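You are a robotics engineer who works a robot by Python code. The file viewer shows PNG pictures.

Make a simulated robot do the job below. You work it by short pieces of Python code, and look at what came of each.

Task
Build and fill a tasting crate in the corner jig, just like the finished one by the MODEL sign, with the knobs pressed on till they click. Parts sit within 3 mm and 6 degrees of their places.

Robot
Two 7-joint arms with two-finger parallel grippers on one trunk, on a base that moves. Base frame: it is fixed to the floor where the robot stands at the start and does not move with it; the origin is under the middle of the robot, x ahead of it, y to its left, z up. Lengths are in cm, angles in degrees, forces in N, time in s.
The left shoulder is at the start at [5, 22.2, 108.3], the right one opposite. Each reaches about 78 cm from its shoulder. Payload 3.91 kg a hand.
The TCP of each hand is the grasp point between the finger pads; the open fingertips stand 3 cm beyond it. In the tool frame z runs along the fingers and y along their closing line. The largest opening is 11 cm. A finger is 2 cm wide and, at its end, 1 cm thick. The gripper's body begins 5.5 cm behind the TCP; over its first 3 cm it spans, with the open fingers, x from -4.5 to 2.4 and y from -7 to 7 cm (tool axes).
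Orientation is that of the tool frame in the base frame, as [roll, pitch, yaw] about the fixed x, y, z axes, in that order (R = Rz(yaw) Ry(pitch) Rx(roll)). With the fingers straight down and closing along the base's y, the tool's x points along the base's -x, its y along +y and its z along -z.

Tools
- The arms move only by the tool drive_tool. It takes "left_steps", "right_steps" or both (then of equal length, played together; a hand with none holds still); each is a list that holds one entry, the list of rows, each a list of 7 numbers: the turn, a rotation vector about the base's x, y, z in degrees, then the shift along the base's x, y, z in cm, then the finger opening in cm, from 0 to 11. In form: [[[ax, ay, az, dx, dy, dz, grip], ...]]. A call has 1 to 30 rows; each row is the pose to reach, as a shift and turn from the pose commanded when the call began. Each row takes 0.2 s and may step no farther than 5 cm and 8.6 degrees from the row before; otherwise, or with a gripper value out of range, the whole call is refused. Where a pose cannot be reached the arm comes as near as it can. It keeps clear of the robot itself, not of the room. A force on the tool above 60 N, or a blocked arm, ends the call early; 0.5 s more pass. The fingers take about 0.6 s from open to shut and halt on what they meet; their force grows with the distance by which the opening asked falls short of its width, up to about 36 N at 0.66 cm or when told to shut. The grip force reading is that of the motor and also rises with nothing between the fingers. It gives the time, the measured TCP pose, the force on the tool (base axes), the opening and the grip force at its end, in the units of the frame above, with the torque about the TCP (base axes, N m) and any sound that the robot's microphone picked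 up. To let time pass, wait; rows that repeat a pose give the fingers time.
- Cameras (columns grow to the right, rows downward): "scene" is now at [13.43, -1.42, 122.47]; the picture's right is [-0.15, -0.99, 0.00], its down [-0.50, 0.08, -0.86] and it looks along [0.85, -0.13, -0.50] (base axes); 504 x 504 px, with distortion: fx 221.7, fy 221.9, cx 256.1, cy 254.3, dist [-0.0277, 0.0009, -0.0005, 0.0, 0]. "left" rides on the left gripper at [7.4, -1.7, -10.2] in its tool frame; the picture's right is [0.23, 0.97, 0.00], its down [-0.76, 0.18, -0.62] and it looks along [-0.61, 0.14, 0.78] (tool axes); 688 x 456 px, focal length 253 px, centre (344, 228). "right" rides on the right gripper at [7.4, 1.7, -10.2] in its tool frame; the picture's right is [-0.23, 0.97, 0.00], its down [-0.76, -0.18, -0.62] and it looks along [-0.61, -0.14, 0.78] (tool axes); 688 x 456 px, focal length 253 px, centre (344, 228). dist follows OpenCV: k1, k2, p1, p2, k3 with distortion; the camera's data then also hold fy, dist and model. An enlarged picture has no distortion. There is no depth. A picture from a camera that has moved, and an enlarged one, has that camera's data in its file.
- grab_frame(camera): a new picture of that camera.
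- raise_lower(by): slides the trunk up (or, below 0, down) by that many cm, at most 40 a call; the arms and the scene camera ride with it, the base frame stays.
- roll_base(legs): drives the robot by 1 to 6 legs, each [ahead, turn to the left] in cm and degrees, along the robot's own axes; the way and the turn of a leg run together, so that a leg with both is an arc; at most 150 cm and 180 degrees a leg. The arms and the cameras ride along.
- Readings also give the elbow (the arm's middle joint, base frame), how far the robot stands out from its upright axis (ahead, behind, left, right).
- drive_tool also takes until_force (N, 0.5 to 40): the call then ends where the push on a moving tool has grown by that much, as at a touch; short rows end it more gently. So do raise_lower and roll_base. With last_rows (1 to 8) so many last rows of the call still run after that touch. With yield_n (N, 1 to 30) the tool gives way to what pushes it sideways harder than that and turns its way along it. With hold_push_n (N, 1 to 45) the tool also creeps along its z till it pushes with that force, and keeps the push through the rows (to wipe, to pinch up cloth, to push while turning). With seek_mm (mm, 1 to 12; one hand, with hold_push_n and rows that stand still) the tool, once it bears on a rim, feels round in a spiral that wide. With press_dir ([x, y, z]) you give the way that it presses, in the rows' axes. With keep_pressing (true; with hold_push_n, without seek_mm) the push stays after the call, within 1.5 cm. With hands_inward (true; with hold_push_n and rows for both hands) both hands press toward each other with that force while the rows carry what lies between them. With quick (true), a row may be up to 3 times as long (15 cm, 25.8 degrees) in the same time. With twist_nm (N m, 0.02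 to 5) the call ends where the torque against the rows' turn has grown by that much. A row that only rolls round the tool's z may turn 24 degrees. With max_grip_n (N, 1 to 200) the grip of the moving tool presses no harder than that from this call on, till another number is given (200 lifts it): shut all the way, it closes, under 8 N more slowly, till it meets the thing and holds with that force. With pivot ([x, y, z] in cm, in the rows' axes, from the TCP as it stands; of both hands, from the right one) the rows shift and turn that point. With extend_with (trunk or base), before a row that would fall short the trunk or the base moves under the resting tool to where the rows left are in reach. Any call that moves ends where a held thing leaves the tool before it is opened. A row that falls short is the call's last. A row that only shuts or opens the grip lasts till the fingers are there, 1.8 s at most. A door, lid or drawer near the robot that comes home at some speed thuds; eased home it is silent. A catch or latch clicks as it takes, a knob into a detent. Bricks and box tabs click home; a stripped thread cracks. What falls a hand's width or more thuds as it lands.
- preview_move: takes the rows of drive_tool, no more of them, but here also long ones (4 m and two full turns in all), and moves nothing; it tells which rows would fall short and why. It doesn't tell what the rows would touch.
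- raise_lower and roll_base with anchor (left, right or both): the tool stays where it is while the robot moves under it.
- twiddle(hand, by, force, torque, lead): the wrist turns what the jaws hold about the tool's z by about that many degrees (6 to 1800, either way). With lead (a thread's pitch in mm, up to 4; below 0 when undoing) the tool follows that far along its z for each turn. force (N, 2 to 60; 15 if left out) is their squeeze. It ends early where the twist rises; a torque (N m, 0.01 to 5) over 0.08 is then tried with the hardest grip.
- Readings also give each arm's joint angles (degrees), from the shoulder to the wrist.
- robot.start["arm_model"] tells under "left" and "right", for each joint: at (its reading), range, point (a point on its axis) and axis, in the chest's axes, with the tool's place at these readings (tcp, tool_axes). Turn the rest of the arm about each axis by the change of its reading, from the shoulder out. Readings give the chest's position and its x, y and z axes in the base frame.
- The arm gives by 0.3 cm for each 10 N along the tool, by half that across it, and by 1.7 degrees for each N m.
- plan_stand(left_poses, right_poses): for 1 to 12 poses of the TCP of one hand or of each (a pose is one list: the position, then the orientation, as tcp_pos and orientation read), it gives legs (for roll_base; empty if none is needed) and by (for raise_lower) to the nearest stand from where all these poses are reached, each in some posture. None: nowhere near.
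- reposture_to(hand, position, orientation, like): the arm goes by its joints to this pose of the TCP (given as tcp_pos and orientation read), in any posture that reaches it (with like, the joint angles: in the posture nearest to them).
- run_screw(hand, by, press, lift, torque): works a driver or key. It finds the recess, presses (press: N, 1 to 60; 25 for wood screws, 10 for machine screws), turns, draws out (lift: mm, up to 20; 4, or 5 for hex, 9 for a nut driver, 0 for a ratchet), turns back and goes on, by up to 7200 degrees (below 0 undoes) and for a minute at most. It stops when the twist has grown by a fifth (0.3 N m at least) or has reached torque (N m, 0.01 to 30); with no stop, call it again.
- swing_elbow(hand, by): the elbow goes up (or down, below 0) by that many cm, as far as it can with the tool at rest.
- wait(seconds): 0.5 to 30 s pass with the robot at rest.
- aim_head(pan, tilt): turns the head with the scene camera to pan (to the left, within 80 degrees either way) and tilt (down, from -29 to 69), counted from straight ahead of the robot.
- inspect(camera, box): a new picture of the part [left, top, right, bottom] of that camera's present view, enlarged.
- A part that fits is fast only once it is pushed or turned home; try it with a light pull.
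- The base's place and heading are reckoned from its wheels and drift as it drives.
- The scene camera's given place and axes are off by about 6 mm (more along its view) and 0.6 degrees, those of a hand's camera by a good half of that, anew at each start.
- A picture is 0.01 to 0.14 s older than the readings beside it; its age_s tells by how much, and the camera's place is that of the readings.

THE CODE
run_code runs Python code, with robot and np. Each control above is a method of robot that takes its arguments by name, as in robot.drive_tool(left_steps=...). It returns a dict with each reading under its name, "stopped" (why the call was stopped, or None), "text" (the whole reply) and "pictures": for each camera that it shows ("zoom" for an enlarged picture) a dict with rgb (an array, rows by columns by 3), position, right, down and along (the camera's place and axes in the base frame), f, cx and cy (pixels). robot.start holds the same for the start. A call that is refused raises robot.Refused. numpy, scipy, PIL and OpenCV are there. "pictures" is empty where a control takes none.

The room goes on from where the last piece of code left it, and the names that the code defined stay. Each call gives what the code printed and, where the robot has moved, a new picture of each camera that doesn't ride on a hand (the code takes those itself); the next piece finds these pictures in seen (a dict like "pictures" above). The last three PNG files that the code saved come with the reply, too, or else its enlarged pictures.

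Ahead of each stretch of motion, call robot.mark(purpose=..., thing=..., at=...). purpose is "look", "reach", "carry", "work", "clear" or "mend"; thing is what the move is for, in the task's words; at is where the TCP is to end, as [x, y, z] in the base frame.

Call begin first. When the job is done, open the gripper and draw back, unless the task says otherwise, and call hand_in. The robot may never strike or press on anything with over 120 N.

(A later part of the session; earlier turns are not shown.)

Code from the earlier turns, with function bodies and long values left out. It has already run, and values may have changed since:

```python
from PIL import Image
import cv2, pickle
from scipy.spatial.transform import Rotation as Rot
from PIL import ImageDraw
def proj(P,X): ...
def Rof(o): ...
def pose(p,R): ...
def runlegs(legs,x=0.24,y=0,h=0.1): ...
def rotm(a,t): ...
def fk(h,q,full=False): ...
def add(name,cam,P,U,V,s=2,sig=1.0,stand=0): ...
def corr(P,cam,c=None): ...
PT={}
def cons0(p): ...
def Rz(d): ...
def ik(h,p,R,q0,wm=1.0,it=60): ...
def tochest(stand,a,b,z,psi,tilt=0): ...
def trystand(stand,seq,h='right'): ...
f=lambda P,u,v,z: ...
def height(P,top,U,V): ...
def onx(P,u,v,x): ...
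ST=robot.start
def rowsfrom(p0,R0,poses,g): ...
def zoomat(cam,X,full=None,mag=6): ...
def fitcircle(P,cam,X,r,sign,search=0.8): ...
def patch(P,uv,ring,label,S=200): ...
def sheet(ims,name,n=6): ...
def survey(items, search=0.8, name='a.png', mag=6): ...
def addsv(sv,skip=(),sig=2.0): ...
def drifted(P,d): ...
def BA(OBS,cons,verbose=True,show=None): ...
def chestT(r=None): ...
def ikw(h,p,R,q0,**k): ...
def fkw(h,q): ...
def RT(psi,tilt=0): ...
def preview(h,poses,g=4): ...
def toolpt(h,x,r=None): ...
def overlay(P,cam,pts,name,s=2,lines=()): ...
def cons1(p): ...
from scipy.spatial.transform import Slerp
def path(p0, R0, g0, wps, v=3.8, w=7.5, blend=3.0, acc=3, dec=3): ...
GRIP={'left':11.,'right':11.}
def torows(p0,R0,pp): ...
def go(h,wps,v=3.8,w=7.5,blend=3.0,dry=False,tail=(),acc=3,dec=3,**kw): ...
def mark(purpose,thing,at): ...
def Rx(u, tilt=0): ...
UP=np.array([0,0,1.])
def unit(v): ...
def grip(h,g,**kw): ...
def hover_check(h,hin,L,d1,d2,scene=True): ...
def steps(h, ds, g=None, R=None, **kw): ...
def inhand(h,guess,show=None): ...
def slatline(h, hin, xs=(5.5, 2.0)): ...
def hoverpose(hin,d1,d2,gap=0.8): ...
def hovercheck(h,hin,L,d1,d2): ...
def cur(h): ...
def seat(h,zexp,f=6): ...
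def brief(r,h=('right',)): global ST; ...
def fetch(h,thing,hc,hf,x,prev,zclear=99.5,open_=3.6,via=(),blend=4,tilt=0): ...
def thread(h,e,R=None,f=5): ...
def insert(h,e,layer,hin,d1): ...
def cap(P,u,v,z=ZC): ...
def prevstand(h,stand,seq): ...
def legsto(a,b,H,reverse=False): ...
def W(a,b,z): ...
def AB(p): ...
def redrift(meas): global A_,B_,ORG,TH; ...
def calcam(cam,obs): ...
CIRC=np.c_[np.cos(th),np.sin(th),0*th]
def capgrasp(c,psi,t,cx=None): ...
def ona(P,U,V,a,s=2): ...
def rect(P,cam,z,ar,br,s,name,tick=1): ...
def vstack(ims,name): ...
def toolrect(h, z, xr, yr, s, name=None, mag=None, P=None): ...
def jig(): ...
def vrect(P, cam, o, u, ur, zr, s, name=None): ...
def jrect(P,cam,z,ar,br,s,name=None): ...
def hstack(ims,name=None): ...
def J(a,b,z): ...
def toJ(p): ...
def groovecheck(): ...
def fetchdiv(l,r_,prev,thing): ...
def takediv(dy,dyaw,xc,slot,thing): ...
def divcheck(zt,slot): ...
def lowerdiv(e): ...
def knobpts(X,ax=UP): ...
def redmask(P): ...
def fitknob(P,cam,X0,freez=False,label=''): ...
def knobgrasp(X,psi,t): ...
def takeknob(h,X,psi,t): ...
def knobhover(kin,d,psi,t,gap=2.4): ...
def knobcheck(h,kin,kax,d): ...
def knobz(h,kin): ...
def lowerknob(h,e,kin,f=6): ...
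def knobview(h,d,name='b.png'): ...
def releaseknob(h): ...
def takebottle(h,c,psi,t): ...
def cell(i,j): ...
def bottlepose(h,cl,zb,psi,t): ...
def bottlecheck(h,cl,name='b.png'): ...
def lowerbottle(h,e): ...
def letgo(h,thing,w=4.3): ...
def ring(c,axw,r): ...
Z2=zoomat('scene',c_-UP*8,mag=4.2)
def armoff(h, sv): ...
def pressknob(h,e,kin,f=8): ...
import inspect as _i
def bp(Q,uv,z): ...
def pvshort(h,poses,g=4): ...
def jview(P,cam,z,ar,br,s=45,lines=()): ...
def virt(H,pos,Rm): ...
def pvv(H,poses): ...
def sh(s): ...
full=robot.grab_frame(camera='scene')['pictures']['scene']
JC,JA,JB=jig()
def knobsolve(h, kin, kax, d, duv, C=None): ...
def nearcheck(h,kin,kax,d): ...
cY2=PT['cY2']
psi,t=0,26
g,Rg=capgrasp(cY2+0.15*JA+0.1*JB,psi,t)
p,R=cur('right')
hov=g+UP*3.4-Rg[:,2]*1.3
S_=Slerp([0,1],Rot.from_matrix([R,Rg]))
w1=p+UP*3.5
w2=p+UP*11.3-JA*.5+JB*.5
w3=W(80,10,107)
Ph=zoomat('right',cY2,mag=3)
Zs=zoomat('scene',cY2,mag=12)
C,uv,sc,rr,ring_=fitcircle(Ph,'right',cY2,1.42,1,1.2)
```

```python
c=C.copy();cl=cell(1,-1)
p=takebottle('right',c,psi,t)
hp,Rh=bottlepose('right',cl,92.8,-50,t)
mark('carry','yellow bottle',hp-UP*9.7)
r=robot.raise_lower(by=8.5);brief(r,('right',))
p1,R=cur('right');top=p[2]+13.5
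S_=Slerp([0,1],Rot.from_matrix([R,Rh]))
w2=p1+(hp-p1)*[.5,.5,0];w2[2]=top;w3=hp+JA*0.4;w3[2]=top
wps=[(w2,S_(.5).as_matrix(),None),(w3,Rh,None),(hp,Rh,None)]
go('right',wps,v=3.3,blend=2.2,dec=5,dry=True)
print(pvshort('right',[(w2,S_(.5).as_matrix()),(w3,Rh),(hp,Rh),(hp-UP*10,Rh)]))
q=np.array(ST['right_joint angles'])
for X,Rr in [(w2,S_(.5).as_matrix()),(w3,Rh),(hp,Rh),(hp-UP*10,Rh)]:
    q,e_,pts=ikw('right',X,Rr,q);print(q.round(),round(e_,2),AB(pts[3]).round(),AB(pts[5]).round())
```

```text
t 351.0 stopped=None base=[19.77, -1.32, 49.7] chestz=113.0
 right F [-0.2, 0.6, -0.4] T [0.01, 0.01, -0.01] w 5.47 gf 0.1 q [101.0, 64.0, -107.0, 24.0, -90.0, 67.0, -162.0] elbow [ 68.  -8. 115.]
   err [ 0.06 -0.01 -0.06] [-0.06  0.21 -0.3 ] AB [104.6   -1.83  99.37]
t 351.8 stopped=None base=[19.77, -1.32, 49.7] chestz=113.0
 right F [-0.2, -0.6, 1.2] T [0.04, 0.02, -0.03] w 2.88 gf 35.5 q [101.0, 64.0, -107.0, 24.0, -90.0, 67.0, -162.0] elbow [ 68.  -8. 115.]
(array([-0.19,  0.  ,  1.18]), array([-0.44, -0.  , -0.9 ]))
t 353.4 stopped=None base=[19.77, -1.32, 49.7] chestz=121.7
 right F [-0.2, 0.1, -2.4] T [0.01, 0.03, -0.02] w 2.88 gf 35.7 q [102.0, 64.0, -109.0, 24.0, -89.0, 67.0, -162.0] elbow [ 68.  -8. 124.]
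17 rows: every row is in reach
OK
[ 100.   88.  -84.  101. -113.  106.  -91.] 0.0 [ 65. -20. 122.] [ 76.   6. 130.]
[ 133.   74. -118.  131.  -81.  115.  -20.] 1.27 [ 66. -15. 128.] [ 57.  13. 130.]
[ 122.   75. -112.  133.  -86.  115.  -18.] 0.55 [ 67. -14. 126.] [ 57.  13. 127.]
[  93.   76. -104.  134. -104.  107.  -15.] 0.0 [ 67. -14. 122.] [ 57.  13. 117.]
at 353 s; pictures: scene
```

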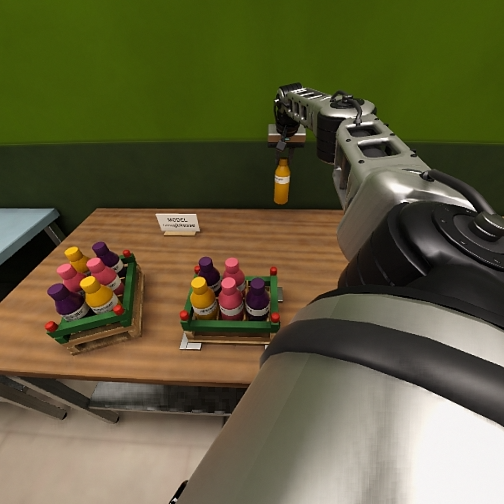

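```python
go('right',wps,v=3.0,blend=2.2,dec=5)
B,Z,P=bottlecheck('right',cl)
Pf=zoomat('right',B,mag=2.4);Zs=zoomat('scene',B,mag=6)
sq=[cl+2.8*(i*JA+j*JB) for i,j in((1,1),(1,-1),(-1,-1),(-1,1),(1,1))]
ar,br=(-2,9),(-11.5,-1.5)
hstack([jview(Pf,'right',90.05,ar,br,40,[sq]),jview(Pf,'right',B[2]+.3,ar,br,40,[B+2.6*CIRC]),jview(Zs,'scene',91.9,ar,br,40,[sq]),jview(Zs,'scene',B[2]+.1,ar,br,40,[B+2.6*CIRC])],'a.png')
```

```text
t 357.7 stopped=None base=[19.77, -1.32, 49.7] chestz=121.6
 right F [0.2, 0.2, -2.9] T [0.04, 0.02, 0.04] w 2.88 gf 36.1 q [142.0, 71.0, -134.0, 133.0, -82.0, 110.0, -18.0] elbow [ 66. -14. 130.]
   err [ 0.   -0.05  0.01] [-0.2   0.29 -0.01] AB [ 62.11   6.24 110.13]
bottom [ 2.96 -6.05 92.81] cell [ 3.03 -5.93  0.  ] axis [0.   0.01 1.  ]
at 358 s; pictures: scene, b.png, a.png
```

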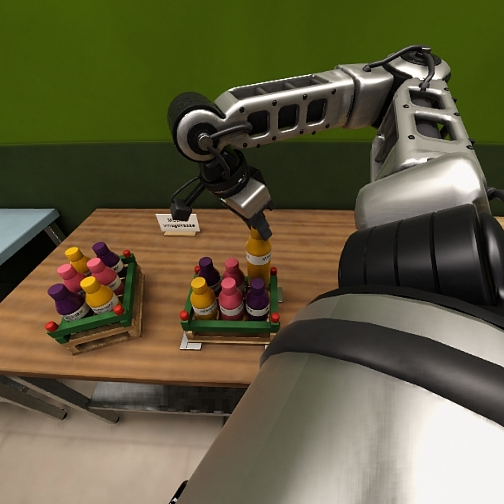

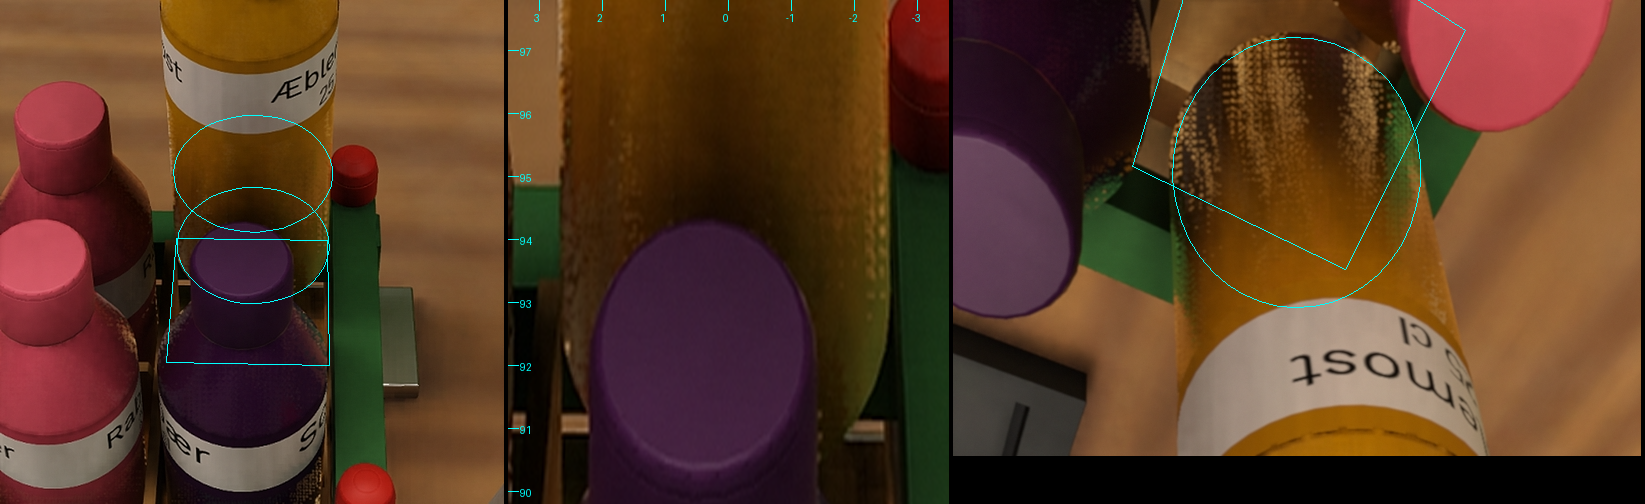

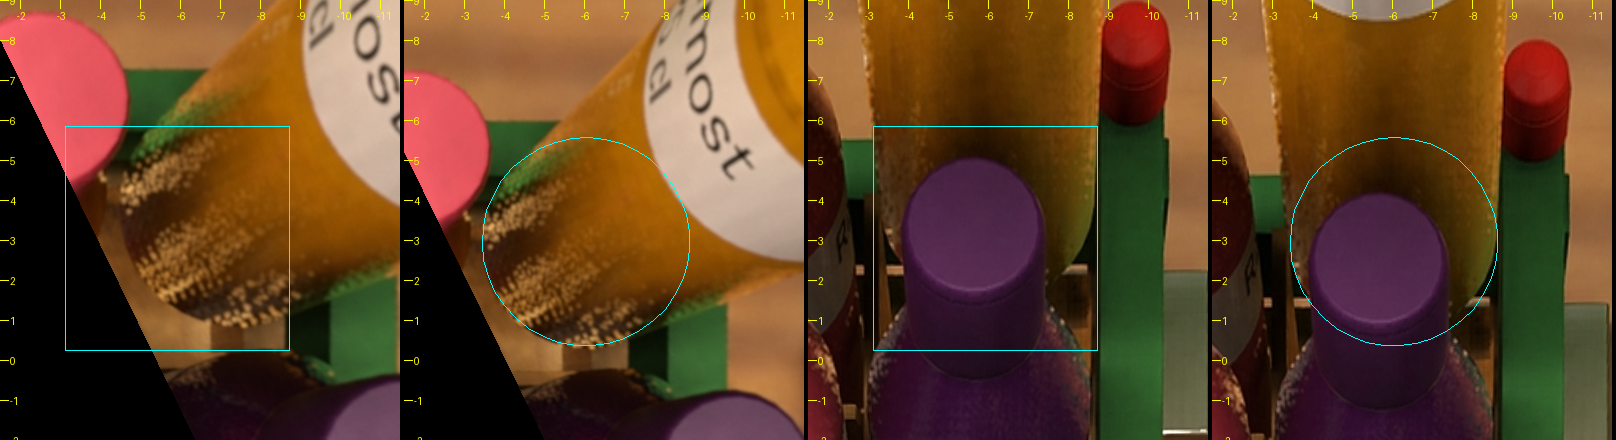

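```python
p,R=cur('right');print(pvshort('right',[(p-UP*i,R) for i in (2,4,6,8,10)]))
gap=lowerbottle('right',0.0*JA+0.08*JB);print(gap)
Z=zoomat('scene',cl+UP*94,mag=4);Image.fromarray(Z['rgb']).save('a.png')
```

```text
OK
t 362.5 stopped=stopped in row 11 (right hand): the force on the tool changed by as much as was asked; the commanded pose now lies on the row's line, as far along as the tool got base=[19.77, -1.32, 49.7] chestz=121.6
 right F [0.6, 0.0, -3.2] T [0.02, 0.0, -0.01] w 2.88 gf 35.8 q [118.0, 72.0, -130.0, 134.0, -99.0, 100.0, -14.0] elbow [ 67. -13. 126.]
   err [0.1  0.04 0.35] AB [ 62.21   6.37 100.47]
bottom [ 3.05 -5.9  83.15]
0.04646533609835046
at 363 s; pictures: scene, a.png
```

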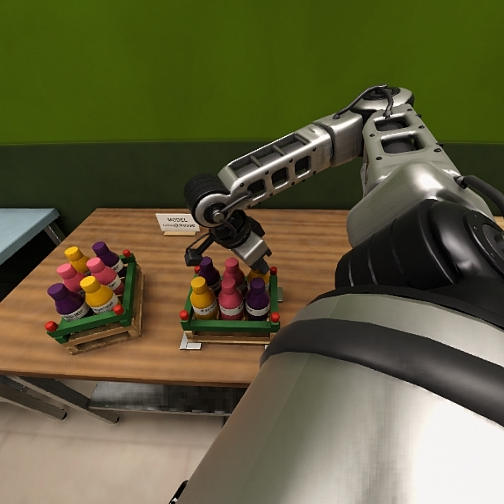

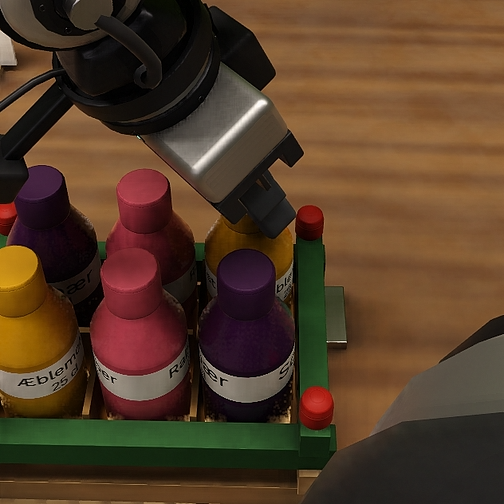

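```python
p=letgo('right','yellow bottle');R=cur('right')[1]
tgt=W(72,-10,112);mark('clear','yellow bottle',tgt)
go('right',[(p+UP*7,R,4.3),(tgt,RT(-50,8),7)],blend=3)
full=robot.grab_frame(camera='scene')['pictures']['scene']
Z1=zoomat('scene',J(0,0,91),full,mag=4);Z2=zoomat('scene',W(60.8,45.5,91),full,mag=4)
Image.fromarray(Z1['rgb']).resize((1008,1008),Image.LANCZOS).save('a.png');Image.fromarray(Z2['rgb']).resize((1008,1008),Image.LANCZOS).save('b.png')
Pr=robot.grab_frame(camera='right')['pictures']['right'];Pl=robot.grab_frame(camera='left')['pictures']['left']
hstack([Image.fromarray(Pr['rgb']),Image.fromarray(Pl['rgb'])],'c.png')
```

```text
t 363.1 stopped=None base=[19.77, -1.32, 49.7] chestz=121.6
 right F [0.0, -0.3, 0.5] T [-0.01, 0.01, -0.02] w 4.29 gf 0.1 q [118.0, 72.0, -130.0, 134.0, -99.0, 100.0, -14.0] elbow [ 67. -13. 126.]
9 rows: right hand would fall short: row 4, 5, 6, 7, 8, 9 (row 4: joint 6 at its end (1 is at the shoulder); short by 0.8 cm and 1.0 degrees; another posture of the arm reaches the last pose; with extend_with the robot looks for a place from which the rows are in reach)
Traceback (most recent call last):
  File "code145", line 4, in <module>
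    go('right',[(p+UP*7,R,4.3),(tgt,RT(-50,8),7)],blend=3)
    ~~^^^^^^^^^^^^^^^^^^^^^^^^^^^^^^^^^^^^^^^^^^^^^^^^^^^^
  File "code26", line 35, in go
    if not dry: raise RuntimeError('not in reach')
                ^^^^^^^^^^^^^^^^^^^^^^^^^^^^^^^^^^
RuntimeError: not in reach
at 363 s; pictures: scene
```

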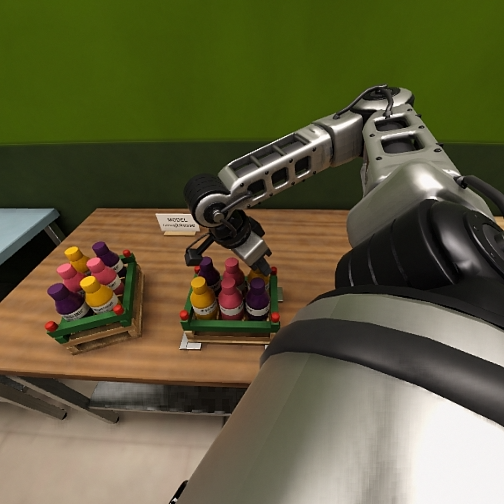

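```python
p,R=cur('right');done=False
for tg,Rr in [(W(78,-4,113),RT(-45,22)),(W(80,0,113),RT(-40,22)),(W(80,3,113),R),(W(78,6,112),R)]:
    wps=[(p+UP*7,R,4.3),(tg,Rr,7)]
    pp=path(p,R,GRIP['right'],wps,3.8,7.5,3,3,3);tx=robot.preview_move(right_steps=[torows(p,R,pp)])['text'];print(tx[:100])
    if 'every row is in reach' in tx:
        mark('clear','yellow bottle',tg);go('right',wps,blend=3);done=True;break
full=robot.grab_frame(camera='scene')['pictures']['scene']
Z1=zoomat('scene',J(0,0,91),full,mag=4);Z2=zoomat('scene',W(60.8,45.5,91),full,mag=4)
Image.fromarray(Z1['rgb']).resize((1008,1008),Image.LANCZOS).save('a.png');Image.fromarray(Z2['rgb']).resize((1008,1008),Image.LANCZOS).save('b.png')
Pr=robot.grab_frame(camera='right')['pictures']['right'];Pl=robot.grab_frame(camera='left')['pictures']['left']
hstack([Image.fromarray(Pr['rgb']),Image.fromarray(Pl['rgb'])],'c.png')
```

```text
right hand would fall short: row 5, 6, 7, 8, 9 (row 5: joint 3, 6 at its end (1 is at the shoulder);
right hand would fall short: row 6, 7, 8 (row 6: joint 3, 6 at its end (1 is at the shoulder); short
every row is in reach
t 365.7 stopped=None base=[19.77, -1.32, 49.7] chestz=121.3
 right F [0.1, -0.6, -0.5] T [0.03, 0.04, -0.01] w 7.0 gf 0.0 q [141.0, 81.0, -130.0, 101.0, -104.0, 113.0, -61.0] elbow [ 65. -18. 126.]
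   err [-0.21 -0.24  0.02] [ 0.1  -0.16 -0.19] AB [ 79.83   2.73 113.02]
at 366 s; pictures: scene, a.png, b.png, c.png
```

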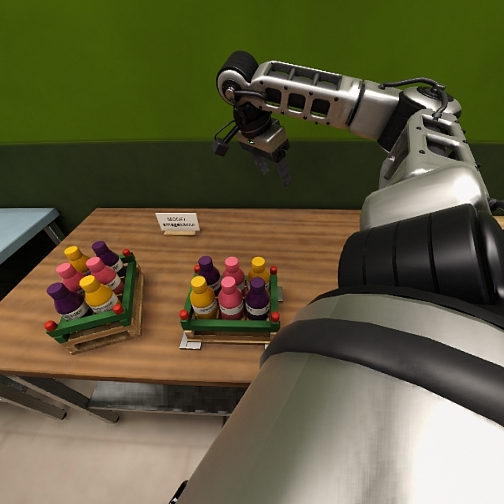

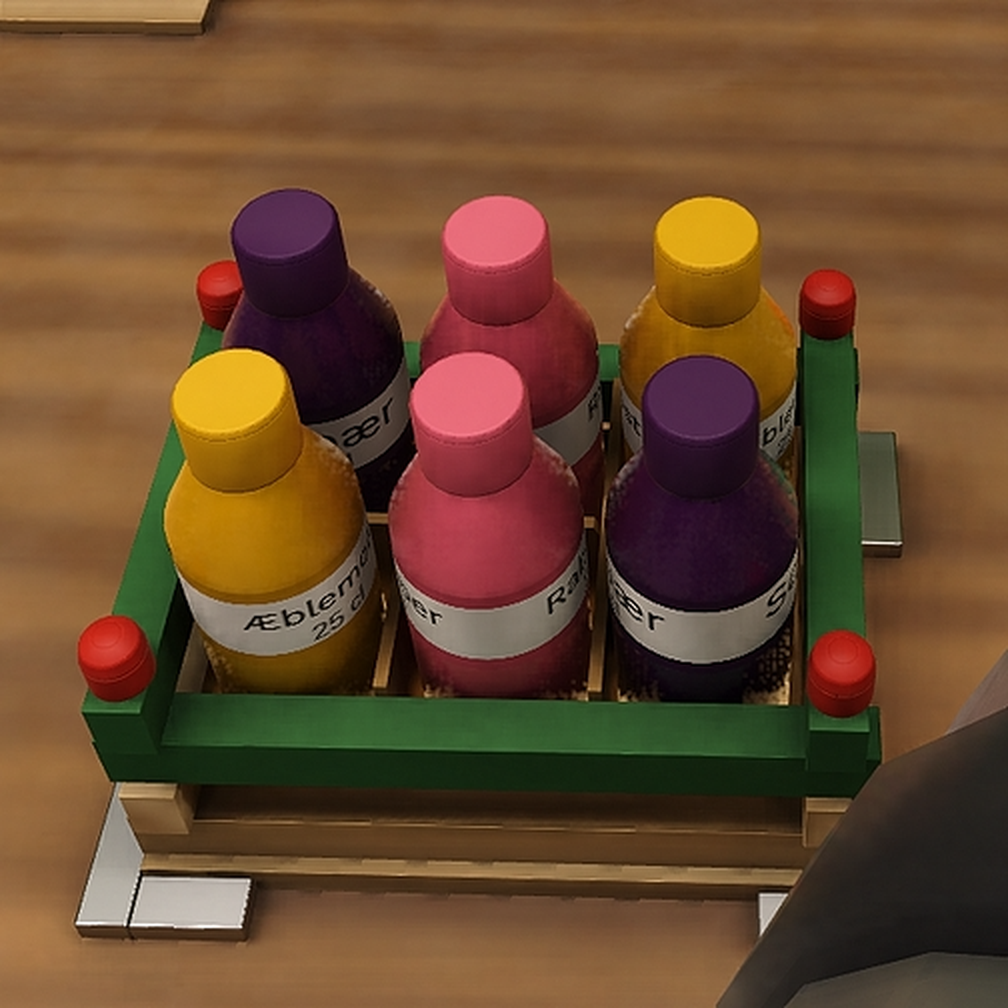

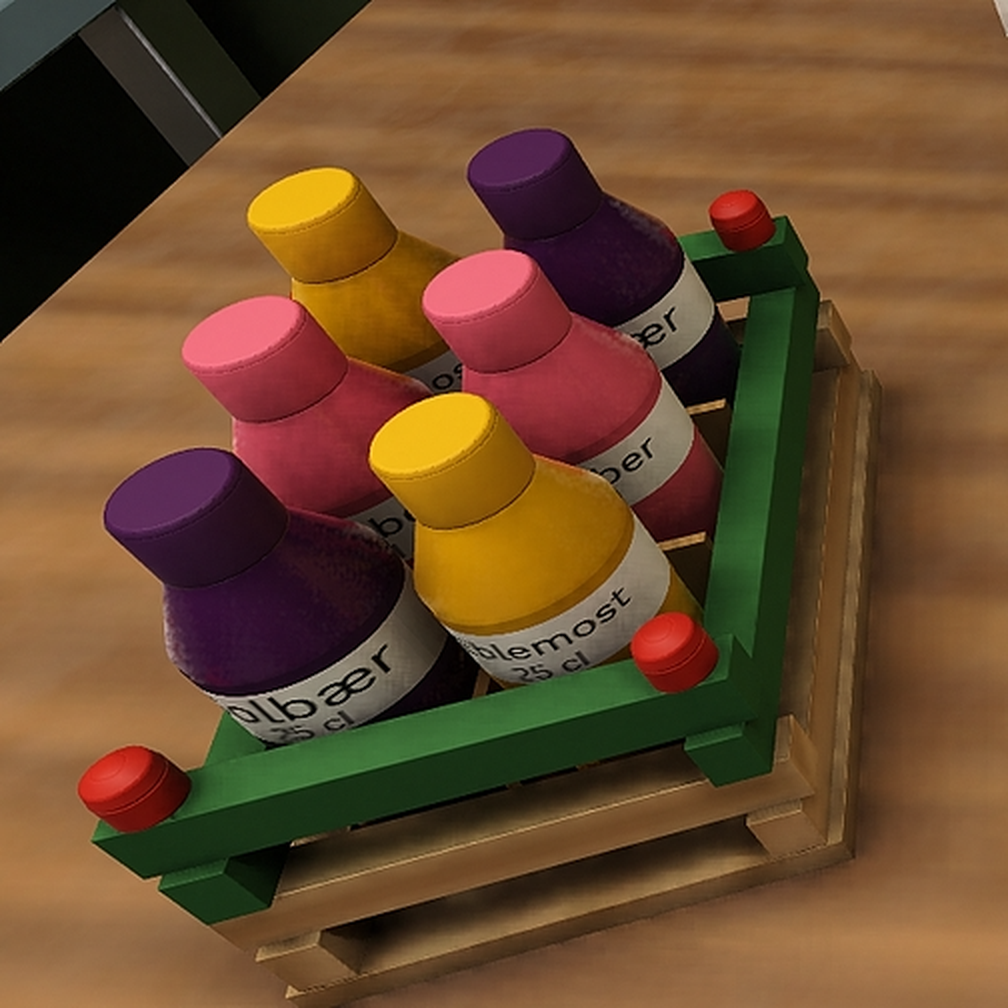

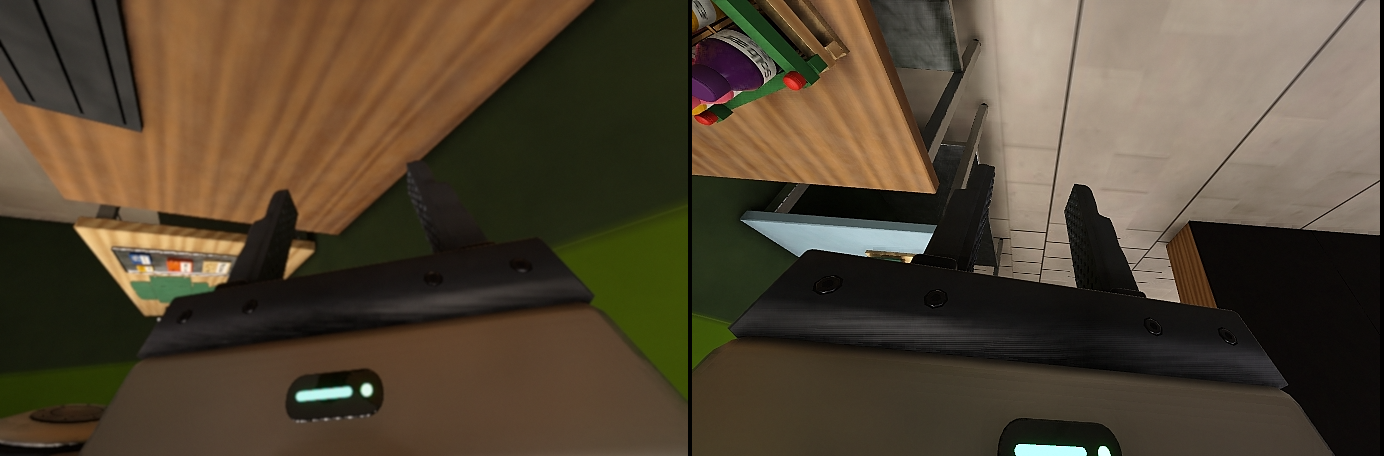

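```python
ims=[]
for i in (-1,1):
    for j in (1,0,-1):
        X=cell(i,j)+UP*99.45;Zc=zoomat('scene',X,full,mag=14)
        best=max((fitcircle(Zc,'scene',X,1.40,s,0.5) for s in (1,-1)),key=lambda o:o[2])
        print((i,j),'cap',toJ(best[0])[:2].round(2),'off',(toJ(best[0])[:2]-[3*i,6*j]).round(2),'sc %.2f'%best[2])
        ims.append(overlay(Zc,'scene',[],None,1,[J(3*i,6*j,99.45)+1.45*CIRC]).resize((250,250)))
hstack(ims,'a.png');ims=[]
for n in ('NLtop','NRtop','FRtop','FLtop'):
    X=PT[n]*[1,1,0]+UP*91.9;Zk=zoomat('scene',X+UP*.8,full,mag=24);uv=proj(corr(Zk,'scene'),knobpts(X));hull=cv2.convexHull(uv.astype(np.float32))[:,0]
    I=Image.fromarray(Zk['rgb']);dd=ImageDraw.Draw(I)
    for q in hull: dd.ellipse([q[0]-1,q[1]-1,q[0]+1,q[1]+1],fill='cyan')
    ims.append(I.crop((72,72,432,432)))
hstack(ims,'b.png');print(ST['left_width'],ST['right_width'],AB(cur('left')[0]),AB(cur('right')[0]))
```

```text
(-1, 1) cap [-2.99  6.12] off [0.01 0.12] sc 0.64
(-1, 0) cap [-2.98  0.06] off [0.02 0.06] sc 0.67
(-1, -1) cap [-2.97 -5.85] off [0.03 0.15] sc 0.55
(1, 1) cap [3.06 5.96] off [ 0.06 -0.04] sc 0.51
(1, 0) cap [2.91 0.04] off [-0.09  0.04] sc 0.55
(1, -1) cap [ 2.98 -5.86] off [-0.02  0.14] sc 0.54
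4.3 7.0 [ 17.85  41.3  117.33] [ 79.83   2.73 113.02]
at 366 s; pictures: a.png, b.png
```

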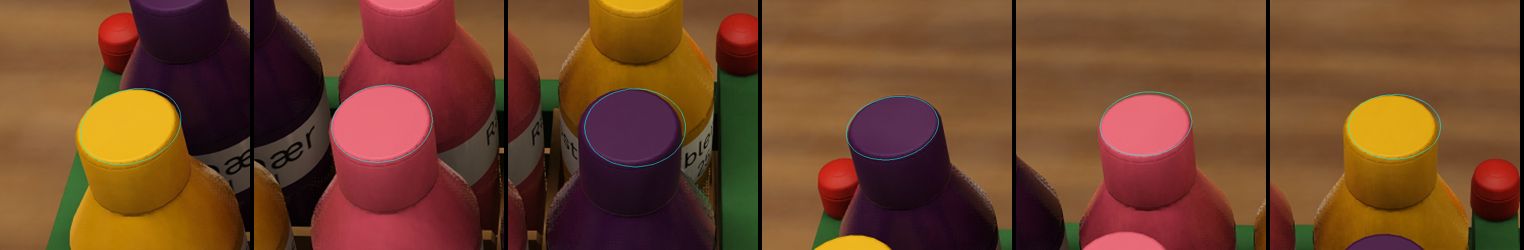

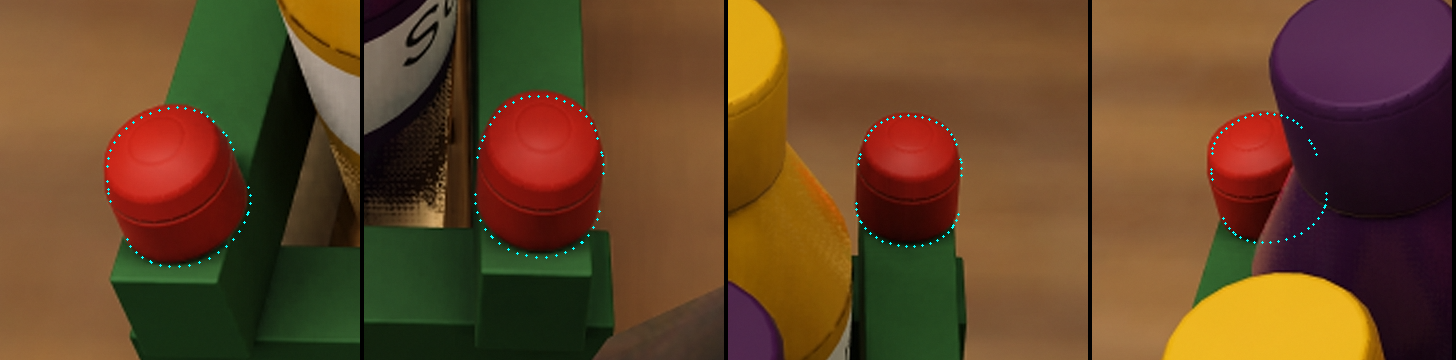

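Request:
hand_in()

```text
Handed in.
```

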